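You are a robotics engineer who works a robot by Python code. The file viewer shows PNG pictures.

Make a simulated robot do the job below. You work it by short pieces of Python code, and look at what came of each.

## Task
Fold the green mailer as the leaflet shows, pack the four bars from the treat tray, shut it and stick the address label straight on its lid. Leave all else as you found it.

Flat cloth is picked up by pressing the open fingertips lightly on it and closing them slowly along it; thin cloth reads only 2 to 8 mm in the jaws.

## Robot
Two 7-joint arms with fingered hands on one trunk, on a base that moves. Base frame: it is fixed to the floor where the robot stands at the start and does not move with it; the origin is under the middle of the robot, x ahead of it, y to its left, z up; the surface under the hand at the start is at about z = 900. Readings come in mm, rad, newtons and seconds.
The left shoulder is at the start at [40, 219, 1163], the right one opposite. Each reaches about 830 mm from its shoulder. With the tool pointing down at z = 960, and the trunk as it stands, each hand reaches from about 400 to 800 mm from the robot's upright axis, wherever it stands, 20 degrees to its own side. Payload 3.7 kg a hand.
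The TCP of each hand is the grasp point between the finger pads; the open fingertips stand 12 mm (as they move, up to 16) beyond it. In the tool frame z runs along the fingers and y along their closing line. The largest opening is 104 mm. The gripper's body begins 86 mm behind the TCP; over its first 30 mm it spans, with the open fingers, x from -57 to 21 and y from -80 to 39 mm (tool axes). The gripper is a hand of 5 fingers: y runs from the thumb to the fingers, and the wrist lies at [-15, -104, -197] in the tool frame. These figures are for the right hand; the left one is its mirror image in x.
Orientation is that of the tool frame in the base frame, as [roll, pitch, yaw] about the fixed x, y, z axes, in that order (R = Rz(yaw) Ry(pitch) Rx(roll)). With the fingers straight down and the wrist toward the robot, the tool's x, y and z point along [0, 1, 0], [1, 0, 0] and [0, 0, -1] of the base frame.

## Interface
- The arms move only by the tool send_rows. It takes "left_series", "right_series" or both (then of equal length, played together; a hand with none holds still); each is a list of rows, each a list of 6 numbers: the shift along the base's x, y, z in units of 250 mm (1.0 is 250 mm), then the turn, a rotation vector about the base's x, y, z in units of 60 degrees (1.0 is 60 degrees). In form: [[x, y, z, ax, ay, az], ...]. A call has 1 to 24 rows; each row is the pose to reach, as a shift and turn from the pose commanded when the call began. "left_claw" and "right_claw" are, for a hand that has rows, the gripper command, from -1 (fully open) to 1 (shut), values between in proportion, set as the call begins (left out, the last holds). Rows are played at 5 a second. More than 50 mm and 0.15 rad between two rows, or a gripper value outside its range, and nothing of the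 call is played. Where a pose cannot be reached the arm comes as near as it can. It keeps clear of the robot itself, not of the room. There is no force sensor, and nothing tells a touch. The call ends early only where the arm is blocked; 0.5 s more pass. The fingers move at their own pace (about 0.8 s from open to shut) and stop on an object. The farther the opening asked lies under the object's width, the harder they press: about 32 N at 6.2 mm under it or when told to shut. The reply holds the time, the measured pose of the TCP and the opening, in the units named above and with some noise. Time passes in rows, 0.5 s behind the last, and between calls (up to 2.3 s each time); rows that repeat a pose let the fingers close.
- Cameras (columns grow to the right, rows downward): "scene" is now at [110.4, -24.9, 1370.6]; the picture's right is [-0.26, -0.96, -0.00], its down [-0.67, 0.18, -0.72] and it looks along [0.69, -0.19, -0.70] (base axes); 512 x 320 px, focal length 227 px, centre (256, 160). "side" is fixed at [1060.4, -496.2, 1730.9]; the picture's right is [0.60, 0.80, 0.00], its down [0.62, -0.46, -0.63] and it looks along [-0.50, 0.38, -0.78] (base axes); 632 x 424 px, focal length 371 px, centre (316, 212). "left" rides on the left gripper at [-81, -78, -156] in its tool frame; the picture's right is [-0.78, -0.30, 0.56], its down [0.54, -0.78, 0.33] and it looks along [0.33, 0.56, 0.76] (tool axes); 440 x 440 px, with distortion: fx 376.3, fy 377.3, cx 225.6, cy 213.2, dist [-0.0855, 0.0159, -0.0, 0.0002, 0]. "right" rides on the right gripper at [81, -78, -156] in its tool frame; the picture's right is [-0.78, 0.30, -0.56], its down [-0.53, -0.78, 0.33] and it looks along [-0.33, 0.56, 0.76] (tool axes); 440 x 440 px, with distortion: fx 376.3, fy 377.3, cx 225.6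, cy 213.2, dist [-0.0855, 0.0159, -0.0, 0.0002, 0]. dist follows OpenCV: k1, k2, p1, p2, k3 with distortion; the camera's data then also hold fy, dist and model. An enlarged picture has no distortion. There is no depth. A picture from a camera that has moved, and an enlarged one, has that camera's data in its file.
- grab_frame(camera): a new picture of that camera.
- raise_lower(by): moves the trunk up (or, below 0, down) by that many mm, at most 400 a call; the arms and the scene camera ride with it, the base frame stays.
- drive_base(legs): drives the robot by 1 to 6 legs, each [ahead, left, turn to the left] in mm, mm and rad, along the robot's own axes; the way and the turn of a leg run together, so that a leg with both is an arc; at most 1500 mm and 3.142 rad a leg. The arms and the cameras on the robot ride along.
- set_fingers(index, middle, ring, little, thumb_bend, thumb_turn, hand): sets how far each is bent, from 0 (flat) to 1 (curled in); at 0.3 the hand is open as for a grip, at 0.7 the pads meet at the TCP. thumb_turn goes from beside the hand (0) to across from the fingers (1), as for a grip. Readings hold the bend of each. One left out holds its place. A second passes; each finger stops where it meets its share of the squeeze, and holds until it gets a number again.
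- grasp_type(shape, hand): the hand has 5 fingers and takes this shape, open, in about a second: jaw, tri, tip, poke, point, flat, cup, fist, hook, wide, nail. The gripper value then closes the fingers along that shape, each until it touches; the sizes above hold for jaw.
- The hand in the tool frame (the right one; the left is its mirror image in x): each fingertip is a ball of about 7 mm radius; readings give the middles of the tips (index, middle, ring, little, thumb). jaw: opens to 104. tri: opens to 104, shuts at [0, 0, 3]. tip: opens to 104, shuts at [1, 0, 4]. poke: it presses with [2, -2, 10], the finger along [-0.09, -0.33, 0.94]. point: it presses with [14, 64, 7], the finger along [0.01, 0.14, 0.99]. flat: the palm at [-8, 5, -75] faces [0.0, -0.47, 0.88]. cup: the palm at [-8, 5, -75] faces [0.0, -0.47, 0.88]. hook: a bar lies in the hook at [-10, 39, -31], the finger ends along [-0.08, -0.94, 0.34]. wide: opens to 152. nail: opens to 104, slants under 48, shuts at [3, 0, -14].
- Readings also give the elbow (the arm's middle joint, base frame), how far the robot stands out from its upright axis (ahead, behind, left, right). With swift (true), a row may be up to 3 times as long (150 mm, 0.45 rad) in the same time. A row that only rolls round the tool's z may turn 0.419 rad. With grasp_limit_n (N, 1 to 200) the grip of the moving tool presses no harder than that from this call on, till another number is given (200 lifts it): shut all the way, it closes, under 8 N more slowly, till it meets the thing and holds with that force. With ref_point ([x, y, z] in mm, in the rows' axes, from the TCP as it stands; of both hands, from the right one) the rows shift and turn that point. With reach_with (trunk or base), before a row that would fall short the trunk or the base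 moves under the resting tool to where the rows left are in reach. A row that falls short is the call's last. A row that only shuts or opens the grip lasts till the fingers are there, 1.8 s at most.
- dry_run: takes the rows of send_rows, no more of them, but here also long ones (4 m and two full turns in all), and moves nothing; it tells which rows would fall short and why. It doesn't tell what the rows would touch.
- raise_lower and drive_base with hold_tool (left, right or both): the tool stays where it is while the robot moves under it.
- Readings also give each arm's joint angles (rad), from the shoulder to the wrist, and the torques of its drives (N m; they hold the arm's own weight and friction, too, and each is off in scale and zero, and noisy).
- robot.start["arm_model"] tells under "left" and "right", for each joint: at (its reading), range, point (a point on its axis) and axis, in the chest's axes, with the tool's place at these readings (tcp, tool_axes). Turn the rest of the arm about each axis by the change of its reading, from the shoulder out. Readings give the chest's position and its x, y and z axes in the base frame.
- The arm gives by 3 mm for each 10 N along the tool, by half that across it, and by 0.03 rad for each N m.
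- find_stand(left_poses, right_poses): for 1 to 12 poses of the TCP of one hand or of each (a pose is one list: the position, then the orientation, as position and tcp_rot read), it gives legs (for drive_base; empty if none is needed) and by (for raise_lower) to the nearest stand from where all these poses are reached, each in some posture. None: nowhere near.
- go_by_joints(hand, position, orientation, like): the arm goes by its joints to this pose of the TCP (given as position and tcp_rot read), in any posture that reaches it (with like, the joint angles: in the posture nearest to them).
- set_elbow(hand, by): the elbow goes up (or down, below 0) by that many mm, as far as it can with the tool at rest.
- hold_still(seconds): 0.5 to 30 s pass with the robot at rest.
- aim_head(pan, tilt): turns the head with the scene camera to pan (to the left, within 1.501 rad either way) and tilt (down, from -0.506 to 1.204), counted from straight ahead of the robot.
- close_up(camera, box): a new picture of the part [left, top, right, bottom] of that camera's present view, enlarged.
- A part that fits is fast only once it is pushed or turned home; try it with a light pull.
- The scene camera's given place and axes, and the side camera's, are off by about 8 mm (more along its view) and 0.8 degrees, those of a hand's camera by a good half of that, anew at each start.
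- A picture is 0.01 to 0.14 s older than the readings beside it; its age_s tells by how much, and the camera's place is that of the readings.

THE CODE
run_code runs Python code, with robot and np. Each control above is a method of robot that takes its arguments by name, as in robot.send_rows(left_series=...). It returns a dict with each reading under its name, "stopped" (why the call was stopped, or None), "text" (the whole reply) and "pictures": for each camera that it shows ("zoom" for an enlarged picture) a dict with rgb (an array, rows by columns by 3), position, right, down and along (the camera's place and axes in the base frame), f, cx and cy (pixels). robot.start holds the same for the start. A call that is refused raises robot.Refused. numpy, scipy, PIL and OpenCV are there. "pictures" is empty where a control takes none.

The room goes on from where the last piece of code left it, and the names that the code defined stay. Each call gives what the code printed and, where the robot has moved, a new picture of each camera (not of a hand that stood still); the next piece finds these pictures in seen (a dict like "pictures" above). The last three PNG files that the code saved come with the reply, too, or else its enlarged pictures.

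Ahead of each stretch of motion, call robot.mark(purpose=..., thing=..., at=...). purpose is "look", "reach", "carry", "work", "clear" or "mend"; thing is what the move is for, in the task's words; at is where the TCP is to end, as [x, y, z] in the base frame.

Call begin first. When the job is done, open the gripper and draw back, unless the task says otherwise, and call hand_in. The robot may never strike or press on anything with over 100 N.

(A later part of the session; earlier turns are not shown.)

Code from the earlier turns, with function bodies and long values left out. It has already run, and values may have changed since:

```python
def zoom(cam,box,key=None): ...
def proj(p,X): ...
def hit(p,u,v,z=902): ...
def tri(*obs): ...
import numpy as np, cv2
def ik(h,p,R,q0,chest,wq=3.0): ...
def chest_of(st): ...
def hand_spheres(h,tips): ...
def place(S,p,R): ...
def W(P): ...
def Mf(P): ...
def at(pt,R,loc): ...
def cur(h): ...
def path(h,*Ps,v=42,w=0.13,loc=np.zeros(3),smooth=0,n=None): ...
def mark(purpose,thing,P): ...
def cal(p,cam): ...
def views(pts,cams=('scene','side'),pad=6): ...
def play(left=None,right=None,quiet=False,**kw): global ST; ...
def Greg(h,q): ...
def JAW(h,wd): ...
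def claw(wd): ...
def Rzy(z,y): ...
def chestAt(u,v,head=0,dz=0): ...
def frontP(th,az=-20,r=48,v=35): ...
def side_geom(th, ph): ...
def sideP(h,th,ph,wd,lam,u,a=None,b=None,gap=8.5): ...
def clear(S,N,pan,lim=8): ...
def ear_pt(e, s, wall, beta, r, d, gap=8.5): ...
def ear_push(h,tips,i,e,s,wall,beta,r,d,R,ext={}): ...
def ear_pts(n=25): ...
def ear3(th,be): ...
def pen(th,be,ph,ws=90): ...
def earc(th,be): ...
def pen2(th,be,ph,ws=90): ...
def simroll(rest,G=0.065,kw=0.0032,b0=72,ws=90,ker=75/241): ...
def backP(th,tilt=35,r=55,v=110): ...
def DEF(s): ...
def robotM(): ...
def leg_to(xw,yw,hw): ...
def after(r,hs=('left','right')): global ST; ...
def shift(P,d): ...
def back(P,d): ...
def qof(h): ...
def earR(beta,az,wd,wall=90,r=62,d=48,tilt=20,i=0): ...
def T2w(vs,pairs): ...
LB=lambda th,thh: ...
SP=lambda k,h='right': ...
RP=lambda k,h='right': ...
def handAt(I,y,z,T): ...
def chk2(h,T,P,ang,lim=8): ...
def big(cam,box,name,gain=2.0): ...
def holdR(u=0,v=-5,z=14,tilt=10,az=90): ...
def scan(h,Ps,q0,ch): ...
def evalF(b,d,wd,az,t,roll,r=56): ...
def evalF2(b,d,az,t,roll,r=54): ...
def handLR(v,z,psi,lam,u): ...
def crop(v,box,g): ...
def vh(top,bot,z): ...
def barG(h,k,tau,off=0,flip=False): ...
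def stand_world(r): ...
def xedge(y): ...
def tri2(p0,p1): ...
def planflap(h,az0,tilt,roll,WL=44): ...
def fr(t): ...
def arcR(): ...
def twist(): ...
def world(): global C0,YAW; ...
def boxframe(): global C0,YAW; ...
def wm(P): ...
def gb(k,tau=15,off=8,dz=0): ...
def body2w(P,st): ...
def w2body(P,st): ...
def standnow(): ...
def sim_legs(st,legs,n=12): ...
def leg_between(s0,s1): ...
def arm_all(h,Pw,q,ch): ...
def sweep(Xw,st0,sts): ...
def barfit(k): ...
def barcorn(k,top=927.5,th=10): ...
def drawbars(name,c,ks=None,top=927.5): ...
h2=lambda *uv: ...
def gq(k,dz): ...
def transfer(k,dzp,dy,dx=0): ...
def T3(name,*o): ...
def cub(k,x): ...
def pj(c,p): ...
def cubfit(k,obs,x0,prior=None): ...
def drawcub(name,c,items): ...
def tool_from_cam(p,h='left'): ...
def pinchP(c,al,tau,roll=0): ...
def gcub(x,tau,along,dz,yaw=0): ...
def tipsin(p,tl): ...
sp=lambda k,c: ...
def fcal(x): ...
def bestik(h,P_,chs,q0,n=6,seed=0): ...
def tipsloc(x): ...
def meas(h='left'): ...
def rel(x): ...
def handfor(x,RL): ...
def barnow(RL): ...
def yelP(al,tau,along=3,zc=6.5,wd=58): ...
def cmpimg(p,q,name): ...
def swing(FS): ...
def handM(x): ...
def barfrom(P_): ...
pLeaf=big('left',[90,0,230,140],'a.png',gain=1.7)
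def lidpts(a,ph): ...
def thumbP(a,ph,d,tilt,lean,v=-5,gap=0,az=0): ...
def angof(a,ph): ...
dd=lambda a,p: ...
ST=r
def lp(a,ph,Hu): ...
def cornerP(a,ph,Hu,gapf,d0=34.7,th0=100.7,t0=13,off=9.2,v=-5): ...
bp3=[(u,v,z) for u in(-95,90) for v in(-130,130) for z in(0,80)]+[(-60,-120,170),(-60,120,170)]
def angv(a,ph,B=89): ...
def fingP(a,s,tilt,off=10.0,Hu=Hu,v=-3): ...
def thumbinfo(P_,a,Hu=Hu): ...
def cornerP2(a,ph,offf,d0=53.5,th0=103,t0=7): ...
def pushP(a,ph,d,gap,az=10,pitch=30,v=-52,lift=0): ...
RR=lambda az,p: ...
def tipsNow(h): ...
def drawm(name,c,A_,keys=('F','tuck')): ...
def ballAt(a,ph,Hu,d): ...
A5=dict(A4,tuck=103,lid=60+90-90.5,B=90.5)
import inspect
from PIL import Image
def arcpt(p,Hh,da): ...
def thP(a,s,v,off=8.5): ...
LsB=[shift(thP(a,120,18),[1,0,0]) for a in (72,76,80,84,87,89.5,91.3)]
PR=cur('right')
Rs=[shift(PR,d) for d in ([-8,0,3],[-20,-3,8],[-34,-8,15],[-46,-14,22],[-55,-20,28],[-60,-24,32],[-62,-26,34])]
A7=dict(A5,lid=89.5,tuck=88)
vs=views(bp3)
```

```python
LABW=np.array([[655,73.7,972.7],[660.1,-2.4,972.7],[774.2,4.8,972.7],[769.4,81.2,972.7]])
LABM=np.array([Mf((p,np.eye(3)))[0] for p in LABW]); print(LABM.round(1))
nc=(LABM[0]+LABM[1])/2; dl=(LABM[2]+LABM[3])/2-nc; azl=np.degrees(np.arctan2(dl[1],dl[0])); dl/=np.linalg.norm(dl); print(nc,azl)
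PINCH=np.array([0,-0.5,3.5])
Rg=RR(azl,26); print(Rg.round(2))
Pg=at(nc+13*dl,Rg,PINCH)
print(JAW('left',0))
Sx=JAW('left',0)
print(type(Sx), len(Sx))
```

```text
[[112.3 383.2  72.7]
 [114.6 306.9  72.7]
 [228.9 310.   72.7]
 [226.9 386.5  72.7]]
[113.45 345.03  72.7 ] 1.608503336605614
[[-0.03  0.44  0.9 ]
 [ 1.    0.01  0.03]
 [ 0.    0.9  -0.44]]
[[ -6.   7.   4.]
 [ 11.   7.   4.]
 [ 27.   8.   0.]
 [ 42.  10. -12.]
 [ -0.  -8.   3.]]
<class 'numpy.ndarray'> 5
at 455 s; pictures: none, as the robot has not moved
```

```python
SS=hand_spheres('left',JAW('left',0))
print(type(SS),len(SS)); 
try:
    for s_ in SS: print(s_)
except Exception as e: print(e)
```

```text
<class 'tuple'> 2
[[ -12.     30.    -77.     10.  ]
 [ -11.36   28.44  -68.16    9.9 ]
 [ -10.73   26.88  -59.32    9.8 ]
 [ -10.09   25.32  -50.48    9.7 ]
 [  -9.45   23.76  -41.64    9.6 ]
 [  -8.82   22.2   -32.8     9.5 ]
 [  -8.82   22.2   -32.8     9.5 ]
 [  -8.23   19.38  -24.99    9.17]
 [  -7.64   16.55  -17.17    8.83]
 [  -7.05   13.73   -9.36    8.5 ]
 [  -7.05   13.73   -9.36    8.5 ]
 [  -6.52   10.37   -2.68    7.5 ]
 [  -6.      7.      4.      7.  ]
 [ -11.16   24.    -80.     13.  ]
 [  -9.8    14.    -85.5    13.67]
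 [  -8.44    4.    -91.     14.33]
 [  -7.08   -6.    -96.5    15.  ]
 [  -5.72  -16.   -102.     15.67]
 [  -4.36  -26.   -107.5    16.33]
 [  -3.    -36.   -113.     17.  ]
 [   9.     33.    -81.     10.  ]
 [   9.22   31.94  -71.25    9.9 ]
 [   9.43   30.88  -61.51    9.8 ]
 [   9.65   29.83  -51.76    9.7 ]
 [   9.87   28.77  -42.02    9.6 ]
 [  10.08   27.71  -32.27    9.5 ]
 [  10.08   27.71  -32.27    9.5 ]
 [  10.28   23.9   -24.11    9.17]
 [  10.48   20.09  -15.95    8.83]
 [  10.69   16.28   -7.79    8.5 ]
 [  10.69   16.28   -7.79    8.5 ]
 [  10.84   11.64   -1.9     7.5 ]
 [  11.      7.      4.      7.  ]
 [   8.37   27.    -84.     13.  ]
 [   8.58   16.5   -88.83   13.67]
 [   8.78    6.    -93.67   14.33]
 [   8.99   -4.5   -98.5    15.  ]
 [   9.19  -15.   -103.33   15.67]
 [   9.4   -25.5  -108.17   16.33]
 [   9.6   -36.   -113.     17.  ]
 [  29.     30.    -80.     10.  ]
 [  28.79   30.    -70.8     9.9 ]
 [  28.57   30.    -61.6     9.8 ]
 [  28.36   30.    -52.41    9.7 ]
 [  28.14   30.    -43.21    9.6 ]
 [  27.93   30.    -34.01    9.5 ]
 [  27.93   30.    -34.01    9.5 ]
 [  27.73   26.17  -26.24    9.17]
 [  27.52   22.34  -18.46    8.83]
 [  27.32   18.52  -10.69    8.5 ]
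 [  27.32   18.52  -10.69    8.5 ]
 [  27.16   13.26   -5.34    7.5 ]
 [  27.      8.     -0.      7.  ]
 [  26.97   24.    -83.     13.  ]
 [  26.08   14.    -88.     13.67]
 [  25.18    4.    -93.     14.33]
 [  24.29   -6.    -98.     15.  ]
 [  23.39  -16.   -103.     15.67]
 [  22.5   -26.   -108.     16.33]
 [  21.6   -36.   -113.     17.  ]
 [  48.     23.    -82.     10.  ]
 [  47.37   23.    -74.43    9.9 ]
 [  46.75   23.01  -66.86    9.8 ]
 [  46.12   23.01  -59.29    9.7 ]
 [  45.49   23.01  -51.72    9.6 ]
 [  44.86   23.02  -44.15    9.5 ]
 [  44.86   23.02  -44.15    9.5 ]
 [  44.28   20.95  -37.49    9.17]
 [  43.7    18.89  -30.83    8.83]
 [  43.11   16.83  -24.17    8.5 ]
 [  43.11   16.83  -24.17    8.5 ]
 [  42.56   13.41  -18.08    7.5 ]
 [  42.     10.    -12.      7.  ]
 [  44.64   17.    -85.     13.  ]
 [  42.7     8.17  -89.67   13.67]
 [  40.76   -0.67  -94.33   14.33]
 [  38.82   -9.5   -99.     15.  ]
 [  36.88  -18.33 -103.67   15.67]
 [  34.94  -27.17 -108.33   16.33]
 [  33.    -36.   -113.     17.  ]
 [  -3.    -14.    -94.     16.  ]
 [  -2.71  -17.29  -84.37   15.6 ]
 [  -2.42  -20.58  -74.73   15.2 ]
 [  -2.13  -23.87  -65.1    14.8 ]
 [  -1.84  -27.16  -55.47   14.4 ]
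 [  -1.55  -30.45  -45.84   14.  ]
 [  -1.55  -30.45  -45.84   11.  ]
 [  -1.29  -28.18  -37.66   10.75]
 [  -1.04  -25.91  -29.49   10.5 ]
 [  -0.78  -23.63  -21.32   10.25]
 [  -0.52  -21.36  -13.15   10.  ]
 [  -0.52  -21.36  -13.15   10.  ]
 [  -0.26  -14.68   -5.07    8.  ]
 [  -0.     -8.      3.      7.5 ]
 [  15.    -56.   -133.     34.  ]
 [  15.    -68.   -149.     36.  ]
 [  15.    -80.   -165.     38.  ]
 [  15.   -104.   -197.     55.  ]
 [ -85.    -86.   -167.     22.  ]
 [ -20.    -78.   -160.      6.  ]
 [ -36.67  -80.33 -162.33    6.  ]
 [ -53.33  -82.67 -164.67    6.  ]
 [ -70.    -85.   -167.      6.  ]]
['idx', 'idx', 'idx', 'idx', 'idx', 'idx', 'idx', 'idx', 'idx', 'idx', 'idx', 'idx', 'idxT', 'palm', 'palm', 'palm', 'palm', 'palm', 'palm', 'palm', 'mid', 'mid', 'mid', 'mid', 'mid', 'mid', 'mid', 'mid', 'mid', 'mid', 'mid', 'mid', 'midT', 'palm', 'palm', 'palm', 'palm', 'palm', 'palm', 'palm', 'ring', 'ring', 'ring', 'ring', 'ring', 'ring', 'ring', 'ring', 'ring', 'ring', 'ring', 'ring', 'ringT', 'palm', 'palm', 'palm', 'palm', 'palm', 'palm', 'palm', 'lit', 'lit', 'lit', 'lit', 'lit', 'lit', 'lit', 'lit', 'lit', 'lit', 'lit', 'lit', 'litT', 'palm', 'palm', 'palm', 'palm', 'palm', 'palm', 'palm', 'th', 'th', 'th', 'th', 'th', 'th', 'th', 'th', 'th', 'th', 'th', 'th', 'th', 'thT', 'flange', 'flange', 'flange', 'wrist', 'cam', 'cam', 'cam', 'cam', 'cam']
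at 455 s; pictures: none, as the robot has not moved
```

```python
Ppre=shift(Pg,-42*dl)
PL=cur('left')
way=[(PL[0]+[2,8,34],PL[1]),(np.array([18,140,158.]),RR(1,58)),(np.array([50,280,118.]),RR(azl,34)),shift(Ppre,[-10,-8,6]),Ppre]
Ls=path('left',*way,v=44,w=0.13,smooth=1)
print(len(Ls)); 
s,qs=scan('left',Ls+[Pg],qof('left'),chest_of(ST)); print(s); print(qs[-1].round(2))
SSo=hand_spheres('left',JAW('left',30))
for P_ in Ls+[Pg]:
    X=place(SSo[0],*P_)
    Xw=place(SSo[0],*W(P_))
    print(P_[0].round(0), chk('left',30,P_,A7,15), 'tab %.0f'%(X[:,2]-X[:,3]).min(), 'disp',np.round(disp_clear(X),0),np.round(disp_clear(Xw),0))
print(leaf_clear('left',Ls+[Pg]))
```

```text
9
0.45(j7@9)
[ 0.97  1.   -1.29  1.26 -1.2  -0.61  2.56]
[  5.  30. 135.] [] tab 117 disp 249.0 1137.0
[ 10.  72. 144.] [] tab 123 disp 217.0 1124.0
[ 15. 114. 153.] [] tab 130 disp 191.0 1112.0
[ 22. 156. 153.] [] tab 129 disp 162.0 1096.0
[ 31. 197. 142.] [] tab 115 disp 126.0 1070.0
[ 40. 237. 130.] [] tab 102 disp 94.0 1023.0
[ 50. 278. 118.] [] tab 89 disp 71.0 974.0
[ 63. 313.  96.] [] tab 47 disp 45.0 925.0
[ 82. 344.  75.] ['table:wrist 13'] tab 13 disp 17.0 886.0
[124. 345.  75.] ['table:wrist 13'] tab 13 disp 11.0 893.0
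[281, 277, 282, 288, 268, 228, 187, 153, 126, 120]
at 455 s; pictures: none, as the robot has not moved
```

```python
mark('reach','address label',Ppre)
play(left=Ls[:6],left_claw=claw(34))
vs=views(bp3); show6(vs,A7,[0]*6,1.5)
```

```text
left tcp [ 41.5 237.  129.5] dev [ 1.3 -0.3 -0.7] rot [-0.   0.1  0.2] w 34.8 q [ 1.18  1.16 -1.38  1.93 -0.19 -0.86  1.64] elb [-388.  447.  215.]
   tips [[60.7, 231.5, 144.9], [59.7, 247.8, 144.7], [56.3, 264.2, 147.2], [49.3, 280.4, 157.5], [27.1, 236.7, 108.9]] bend [0.57, 0.57, 0.57, 0.57, 0.56, 1.0]
at 458 s; pictures: scene, left, side, o1.png, o2.png
```

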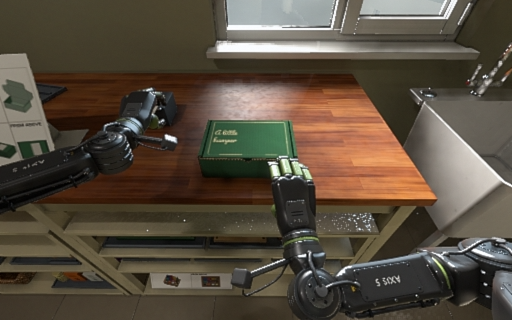

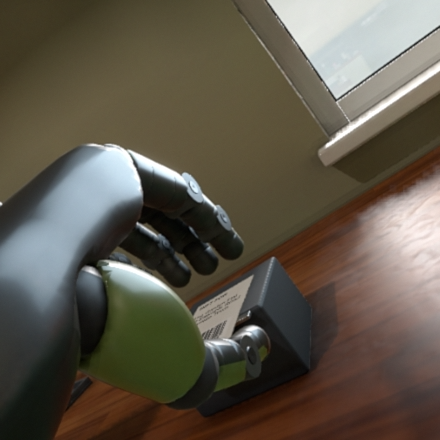

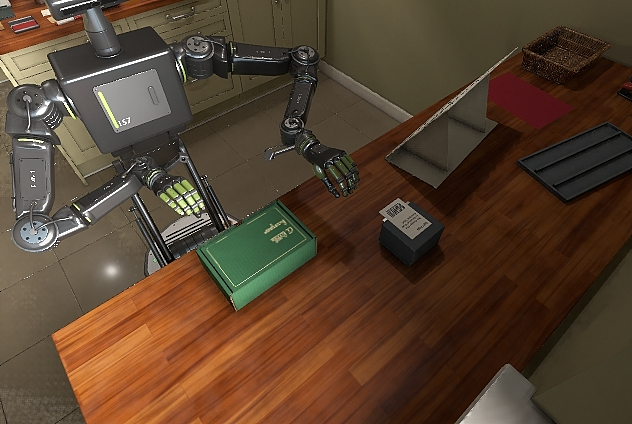

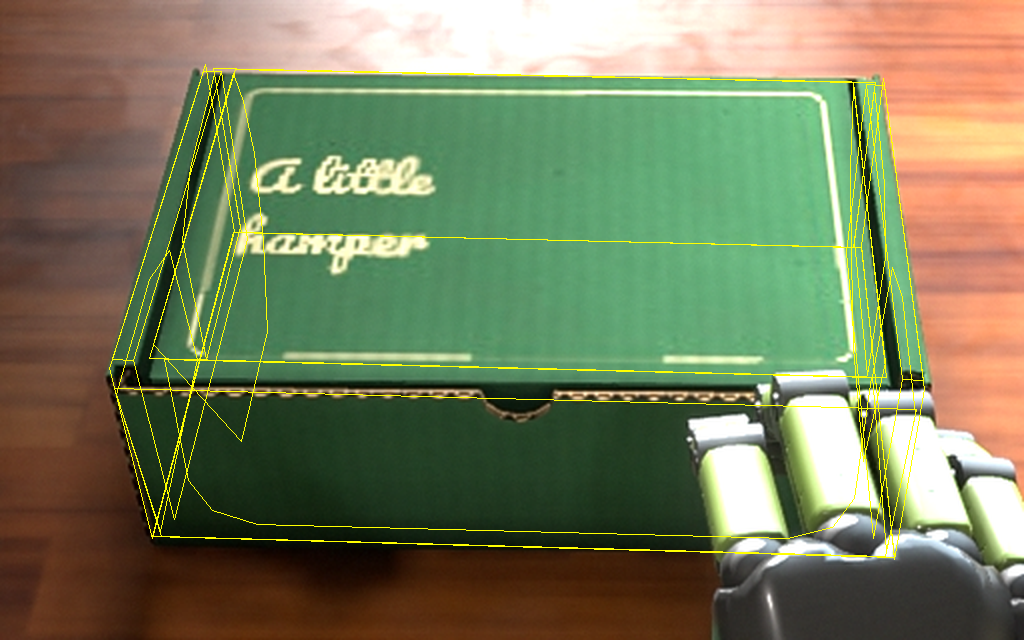

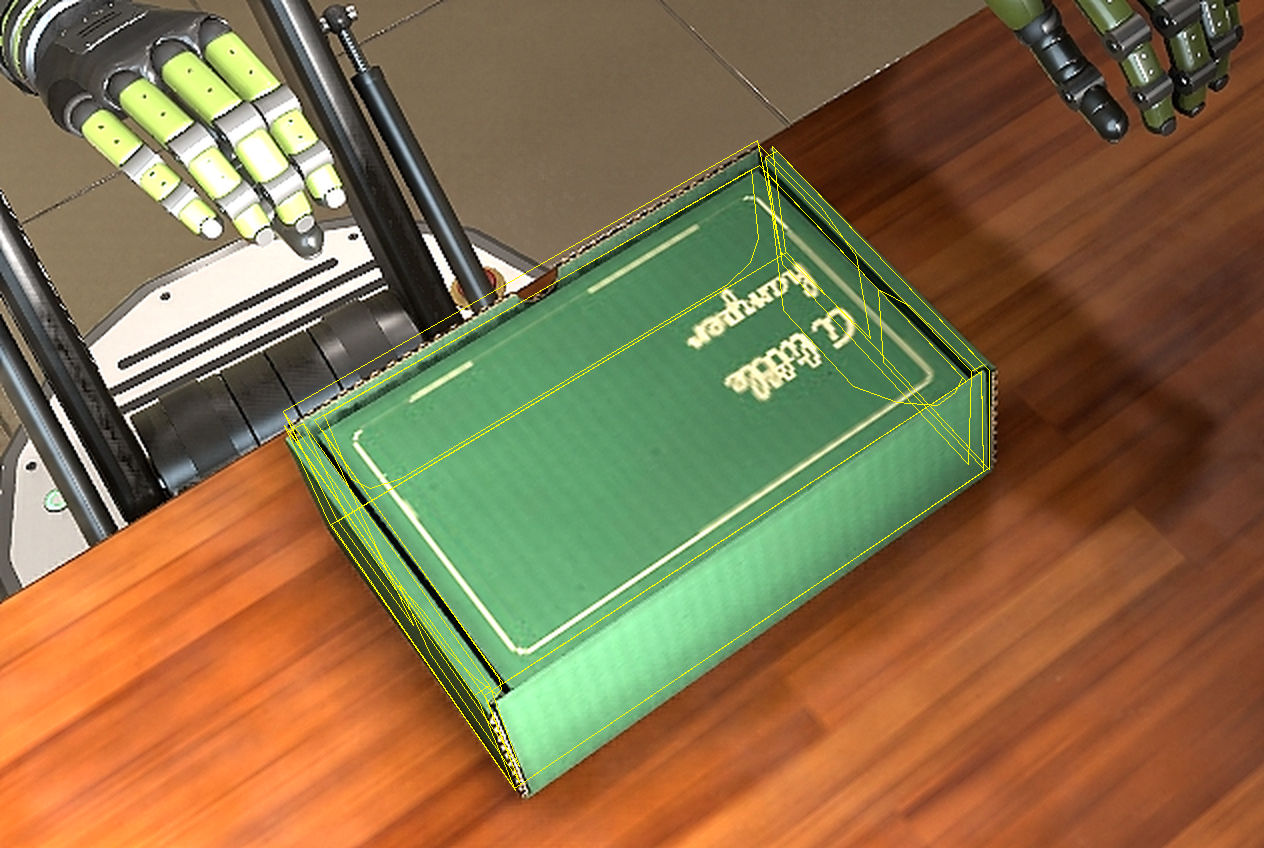

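```python
play(left=Ls[6:])
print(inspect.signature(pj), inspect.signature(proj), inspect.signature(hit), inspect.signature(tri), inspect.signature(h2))
from PIL import ImageDraw
def ovl(cam,box,polys,name,gain=1.6,pts=()):
    p=zoom(cam,box); 
    im=Image.fromarray(np.clip(p['rgb'].astype(float)*gain,0,255).astype('uint8')); im=im.resize((im.width*2,im.height*2),Image.LANCZOS)
    return p,im
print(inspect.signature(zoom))
pz=zoom('left',[130,190,370,430]); print({k:(v if k!='rgb' else v.shape) for k,v in pz.items()})
```

```text
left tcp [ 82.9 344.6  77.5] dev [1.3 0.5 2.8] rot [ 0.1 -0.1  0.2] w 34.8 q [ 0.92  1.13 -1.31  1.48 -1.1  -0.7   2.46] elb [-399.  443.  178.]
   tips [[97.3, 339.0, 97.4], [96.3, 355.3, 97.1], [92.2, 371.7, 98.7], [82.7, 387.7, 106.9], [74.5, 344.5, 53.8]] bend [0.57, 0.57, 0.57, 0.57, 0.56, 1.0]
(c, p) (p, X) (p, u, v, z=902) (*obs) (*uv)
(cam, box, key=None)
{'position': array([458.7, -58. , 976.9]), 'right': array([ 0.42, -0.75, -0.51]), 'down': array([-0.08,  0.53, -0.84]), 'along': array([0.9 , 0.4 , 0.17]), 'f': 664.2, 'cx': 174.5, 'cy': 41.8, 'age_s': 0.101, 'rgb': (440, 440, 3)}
at 459 s; pictures: scene, left, side, 1032_zoom.png
```

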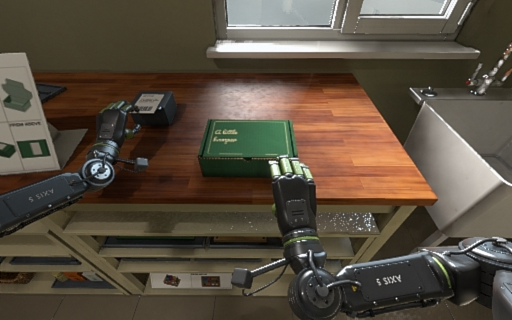

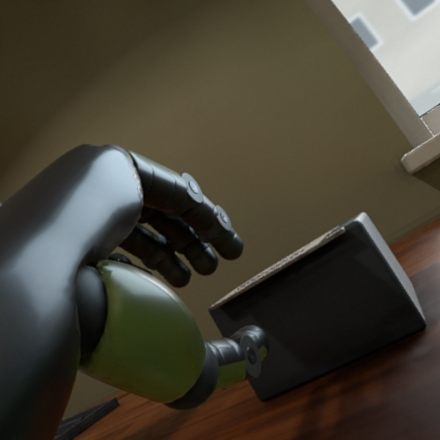

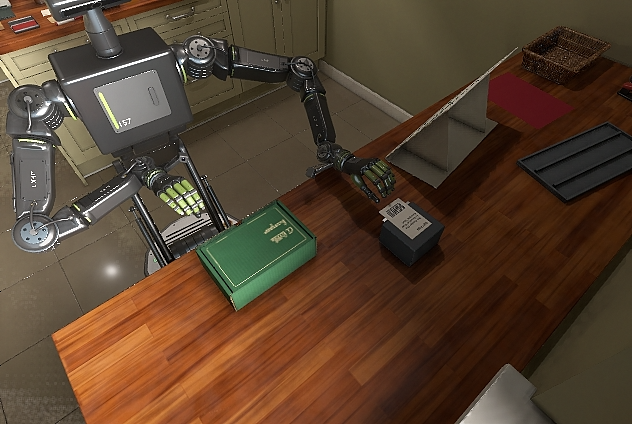

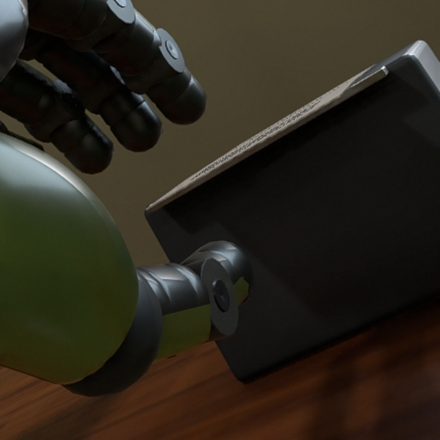

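```python
def ovl(cam,box,polysM,name,gain=1.6,balls=()):
    p=zoom(cam,box); c=cal(p,cam)
    im=Image.fromarray(np.clip(p['rgb'].astype(float)*gain,0,255).astype('uint8')); im=im.resize((im.width*2,im.height*2),Image.LANCZOS)
    d=ImageDraw.Draw(im)
    def pp(x):
        w=W((np.array(x,float),np.eye(3)))[0]; return np.array(proj(c,w))[:2]*2
    for pl_ in polysM:
        q=[tuple(pp(x)) for x in pl_]; d.line(q+[q[0]],fill=(255,255,0))
    for b in balls:
        q=pp(b); w=W((np.array(b,float),np.eye(3)))[0]; r=2*7*c['f']/((w-c['position'])@c['along']); d.ellipse([q[0]-r,q[1]-r,q[0]+r,q[1]+r],outline=(255,0,0))
    im.save(name); return c
try:
    cL=ovl('left',[150,190,390,430],[LABM],'a.png',2.2,tipsNow('left'))
    cS=ovl('side',[340,150,450,250],[LABM],'b.png',1.6,tipsNow('left'))
    cC=ovl('scene',[95,80,190,140],[LABM],'c.png',1.6,tipsNow('left'))
except Exception as e:
    import traceback; traceback.print_exc()
print(ST['left_joint torques'], ST['chest position'])
```

```text
[11.87, 7.76, 6.66, -2.19, -0.61, -1.14, 0.14] [-35.8, -375.6, 1165.7]
at 459 s; pictures: a.png, b.png, c.png
```

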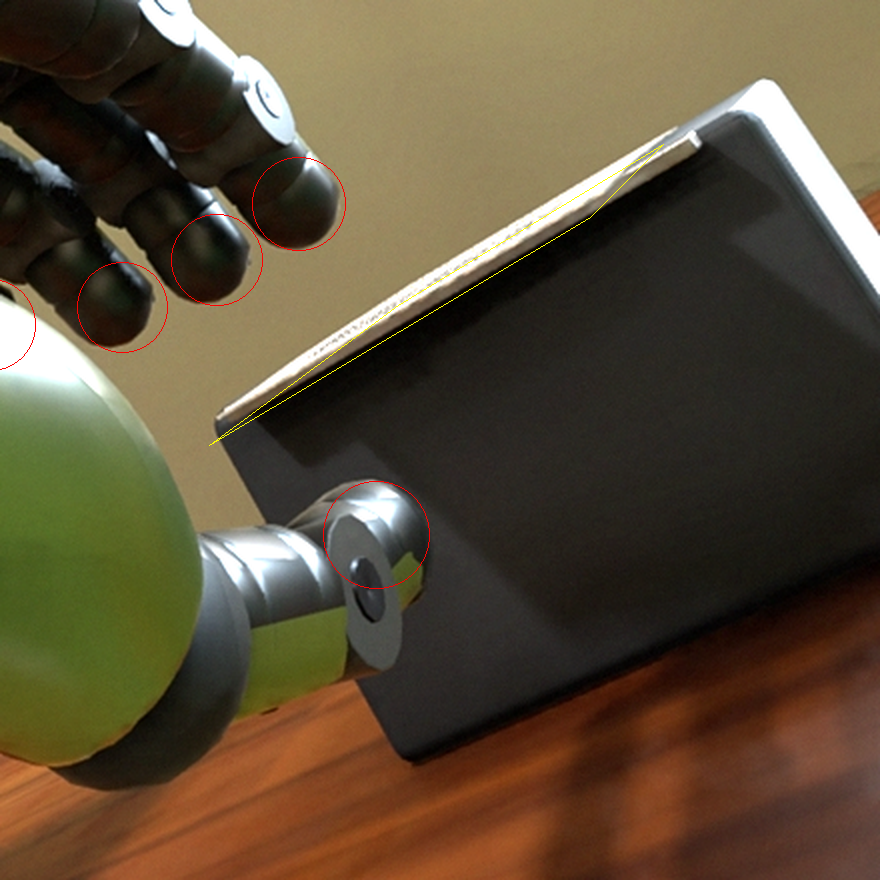

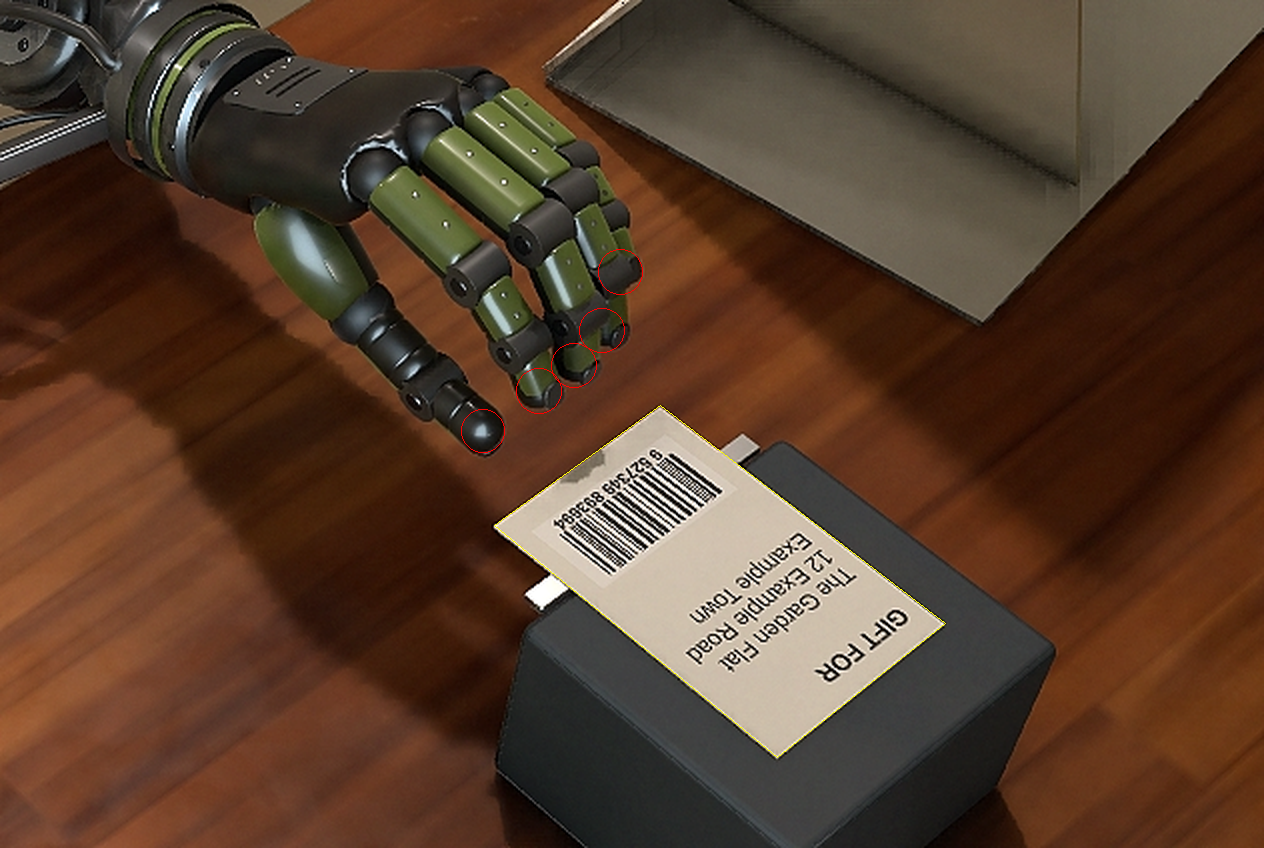

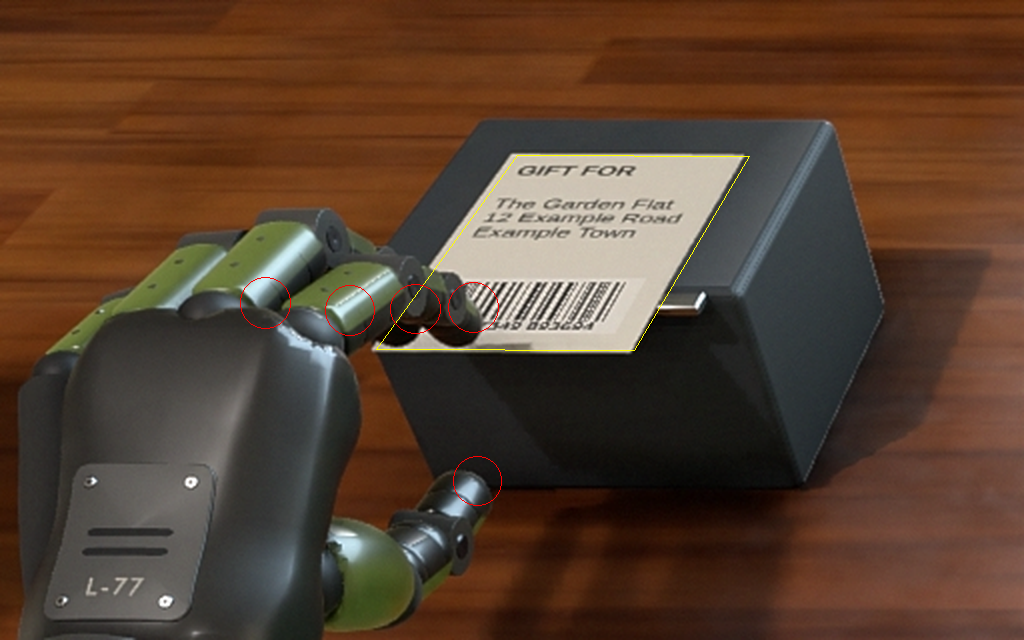

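```python
mark('reach','address label',Pg)
play(left=[shift(Pg,-16*dl),shift(Pg,-3*dl),Pg],left_claw=claw(24))
play(left=[cur('left')]*2,left_claw=1,grasp_limit_n=10)
cL=ovl('left',[130,190,370,430],[LABM],'a.png',2.2,tipsNow('left'))
cS=ovl('side',[340,160,450,260],[LABM],'b.png',1.6,tipsNow('left'))
cC=ovl('scene',[95,80,190,140],[LABM],'c.png',1.6,tipsNow('left'))
```

```text
left tcp [123.3 345.7  73.3] dev [-0.2  0.4 -1.4] rot [ 0.1 -0.   0.4] w 22.8 q [ 0.97  1.01 -1.29  1.28 -1.18 -0.62  2.53] elb [-371.  420.  166.]
   tips [[132.9, 340.3, 85.9], [133.3, 356.9, 88.0], [130.1, 373.2, 90.2], [120.7, 389.4, 98.5], [119.3, 344.0, 58.7]] bend [0.64, 0.62, 0.61, 0.6, 0.62, 1.0]
left tcp [124.2 346.3  78. ] dev [0.7 1.  3.3] rot [ 0.3 -0.3  0.3] w 0.0 q [ 0.97  1.01 -1.29  1.28 -1.18 -0.62  2.53] elb [-369.  423.  164.]
   tips [[130.4, 340.3, 81.1], [130.6, 358.4, 82.1], [125.3, 374.0, 82.4], [113.1, 389.7, 85.5], [124.2, 346.0, 70.9]] bend [0.7, 0.7, 0.71, 0.72, 0.7, 1.0]
at 461 s; pictures: scene, left, side, a.png, b.png, c.png
```

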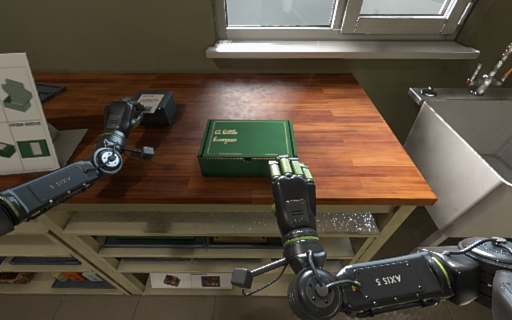

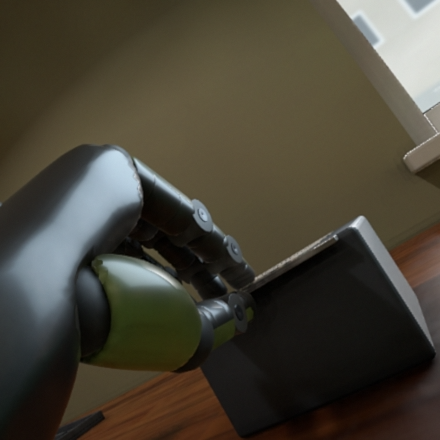

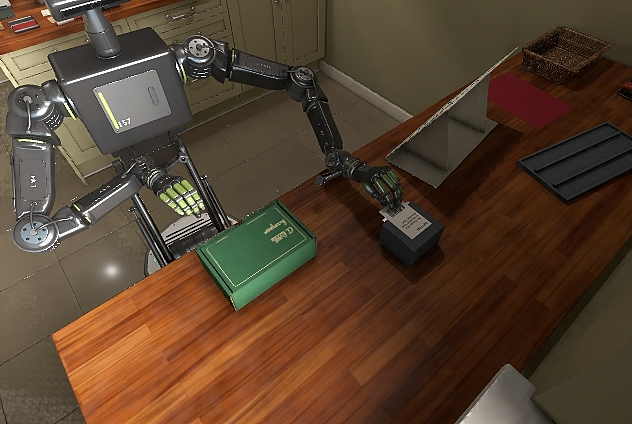

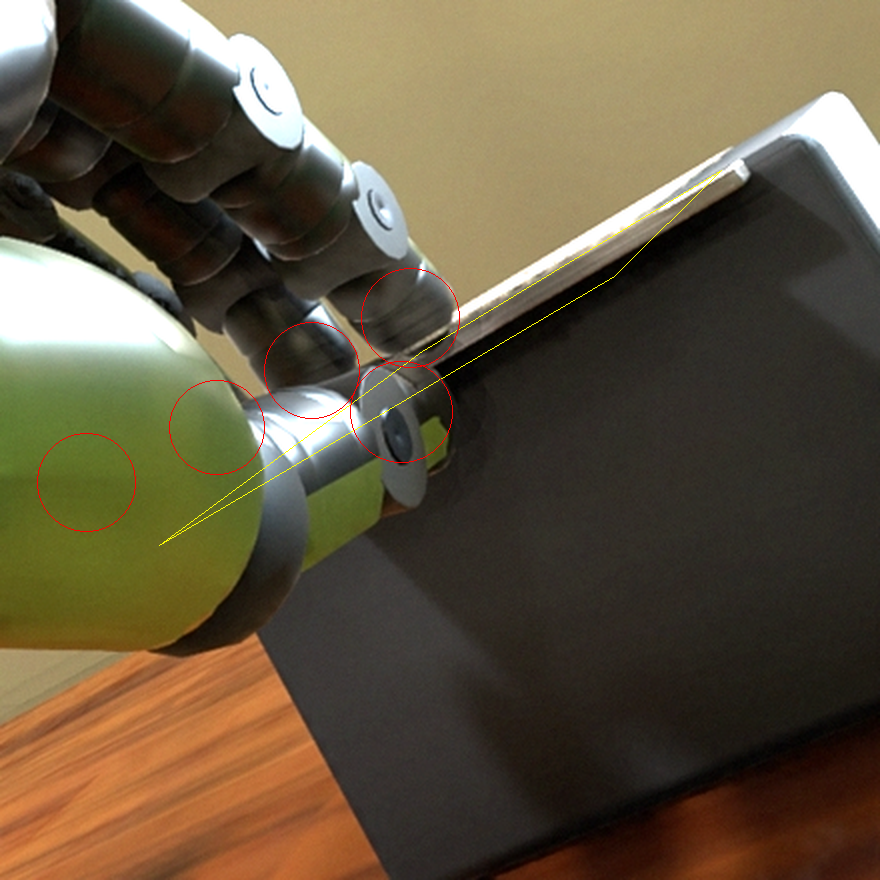

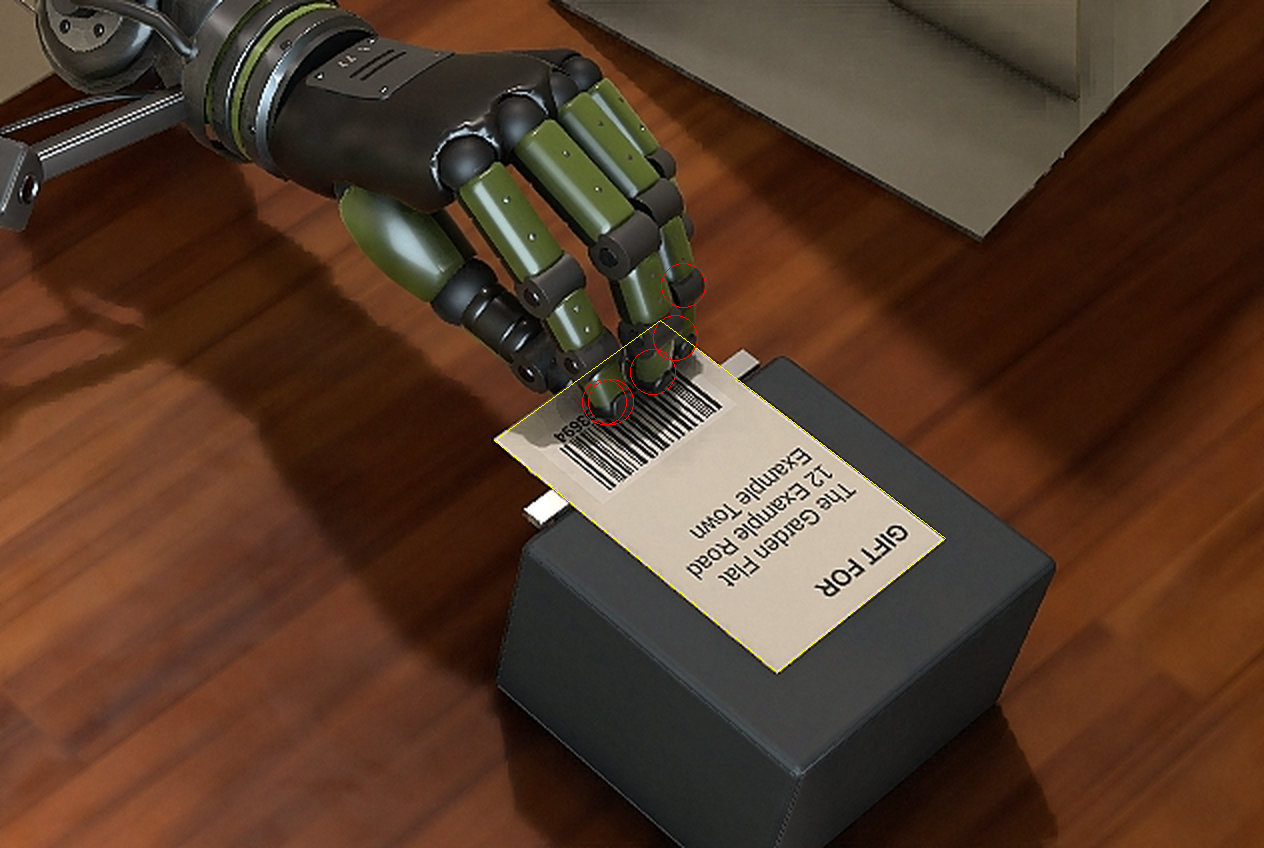

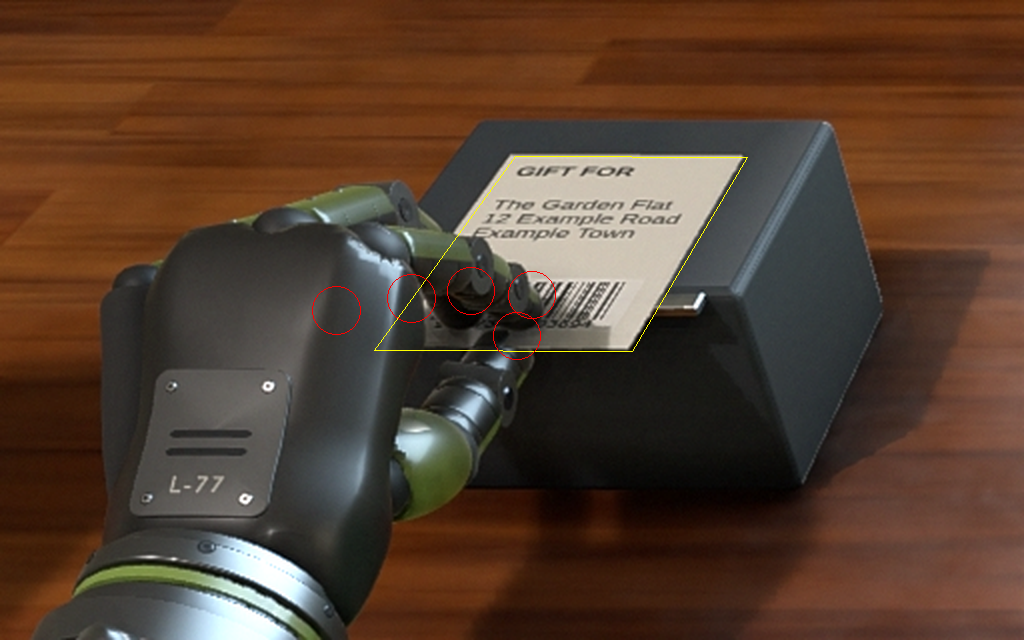

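```python
PL=cur('left')
Ls=[shift(PL,[0,0,5]),shift(PL,[0.5,0,11]),shift(PL,[1.5,0,18])]
mark('carry','address label',Ls[-1])
play(left=Ls)
cL=ovl('left',[130,190,370,430],[LABM],'a.png',2.2,tipsNow('left'))
cS=ovl('side',[340,160,450,260],[LABM],'b.png',1.6,tipsNow('left'))
cC=ovl('scene',[95,80,190,140],[LABM],'c.png',1.6,tipsNow('left'))
print(ST['left_joint torques'])
```

```text
left tcp [125.3 345.3  92.6] dev [ 0.3 -0.1 -0.1] rot [ 0.2 -0.   0.3] w 0.0 q [ 1.    1.03 -1.3   1.31 -1.12 -0.6   2.49] elb [-371.  423.  175.]
   tips [[132.1, 339.7, 94.4], [130.9, 356.9, 96.4], [125.0, 372.1, 94.8], [114.2, 388.7, 100.1], [125.4, 345.2, 88.0]] bend [0.7, 0.7, 0.71, 0.72, 0.71, 1.0]
[12.61, 7.11, 6.75, -1.97, -0.54, -0.94, 0.12]
at 462 s; pictures: scene, left, side, a.png, b.png, c.png
```

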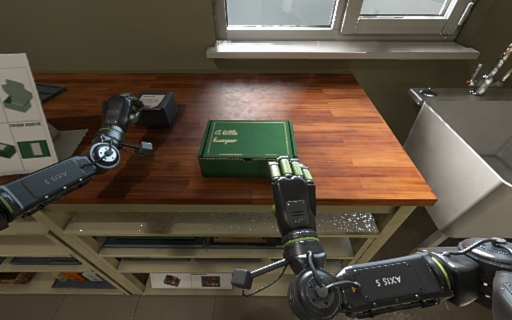

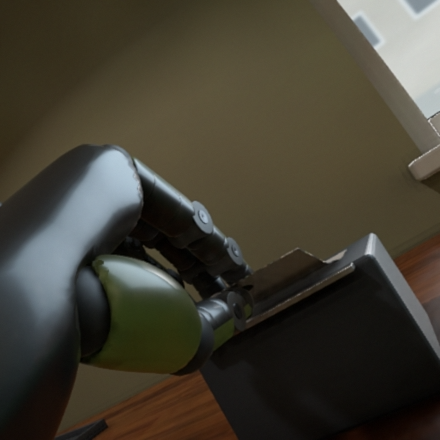

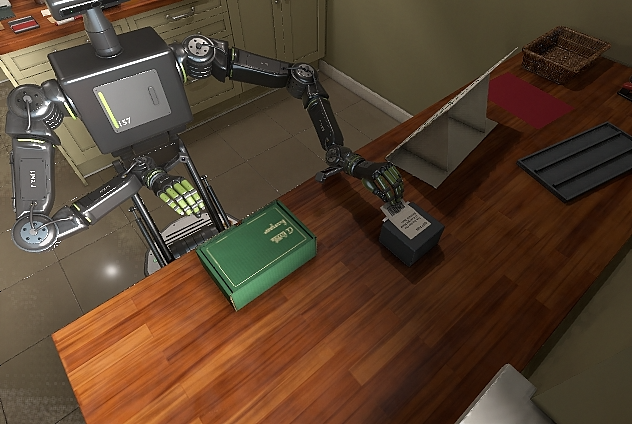

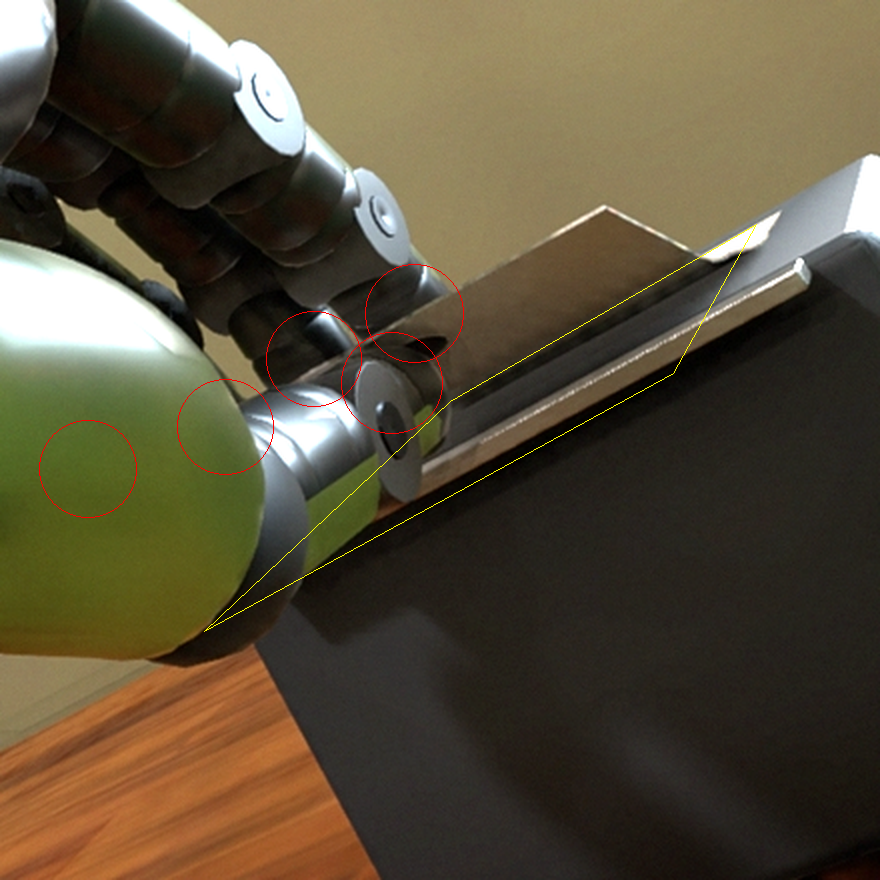

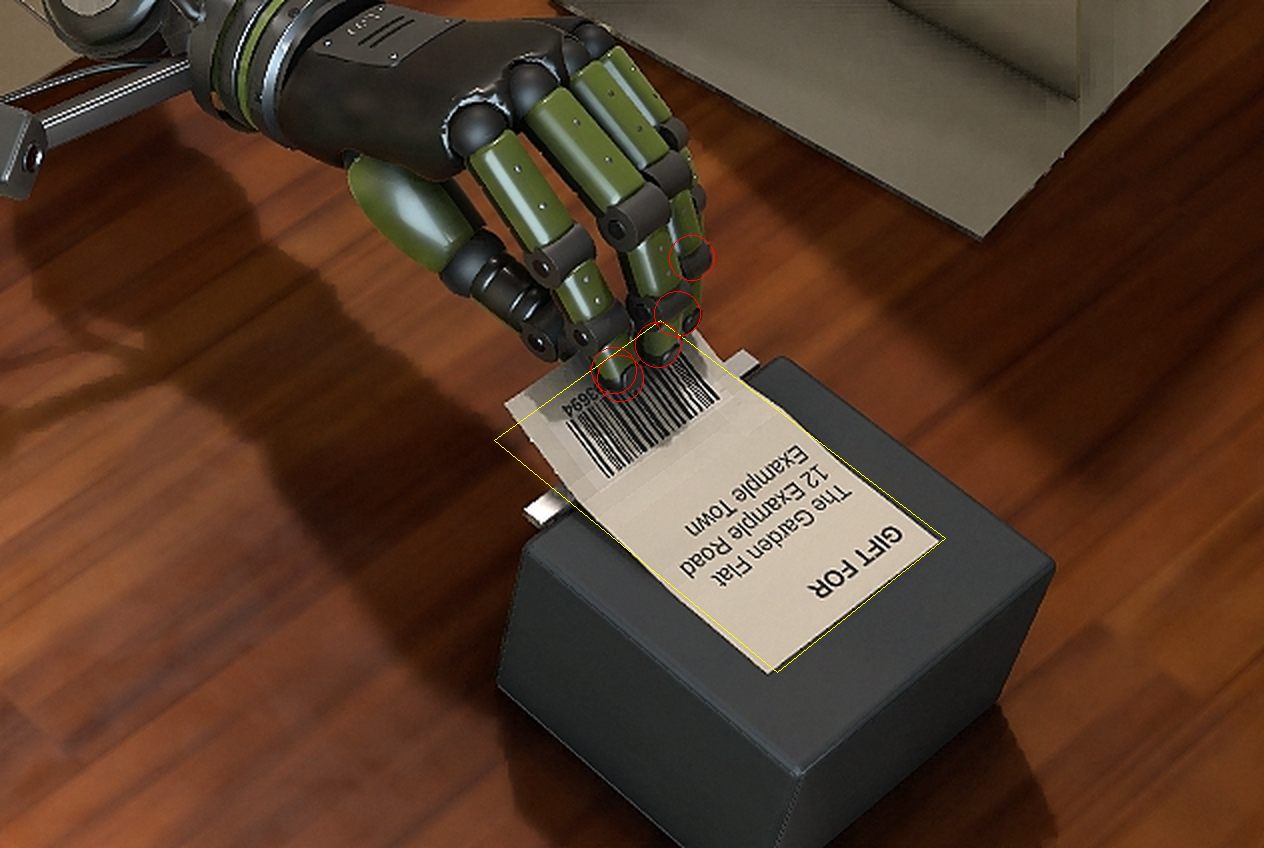

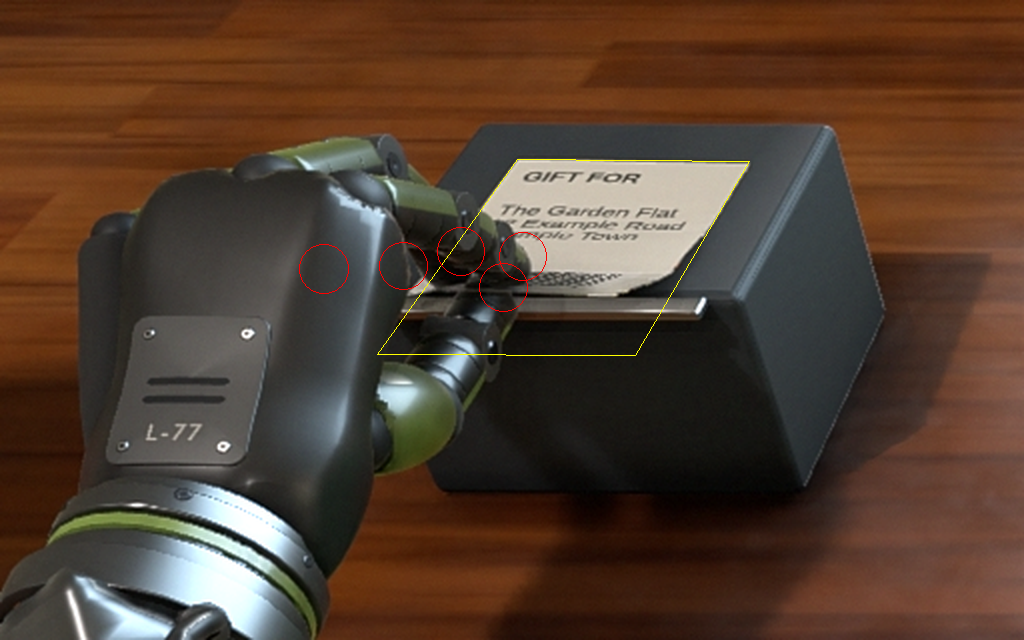

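```python
def snap(cam,box,name,gain=1.5):
    p=zoom(cam,box); c=cal(p,cam)
    im=Image.fromarray(np.clip(p['rgb'].astype(float)*gain,0,255).astype('uint8')); im=im.resize((im.width*2,im.height*2),Image.LANCZOS); im.save(name); return c
cC=snap('scene',[192,112,304,182],'a.png',1.5)
cS=snap('side',[180,190,336,295],'b.png',1.3)
# top-down rectified views in the box frame
import cv2
def rect(c,z,ur=(-110,110),vr=(-160,160),s=3,gain=1.5,zf=None):
    us=np.arange(ur[1],ur[0],-1/s); vs_=np.arange(vr[1],vr[0],-1/s)
    U,V=np.meshgrid(us,vs_,indexing='ij'); Z=np.full_like(U,z) if zf is None else zf(U,V)
    o,Rm=W((np.zeros(3),np.eye(3))); X=np.stack([U,V,Z],-1)@Rm.T+o-c['position']
    d=X@c['along']; x=c['cx']+c['f']*(X@c['right'])/d; y=c['cy']+c['f']*(X@c['down'])/d
    return np.clip(cv2.remap(c['rgb'],(x-0.5).astype('f4'),(y-0.5).astype('f4'),cv2.INTER_CUBIC).astype(float)*gain,0,255).astype('uint8')
print(cC.keys())
zf=lambda U,V: 81-(78-U)*0.03
im=np.vstack([rect(cC,80,zf=zf),rect(cS,80,zf=zf,gain=1.2)]); Image.fromarray(im).save('c.png')
```

```text
dict_keys(['position', 'right', 'down', 'along', 'f', 'cx', 'cy', 'age_s', 'rgb'])
at 462 s; pictures: a.png, b.png, c.png
```

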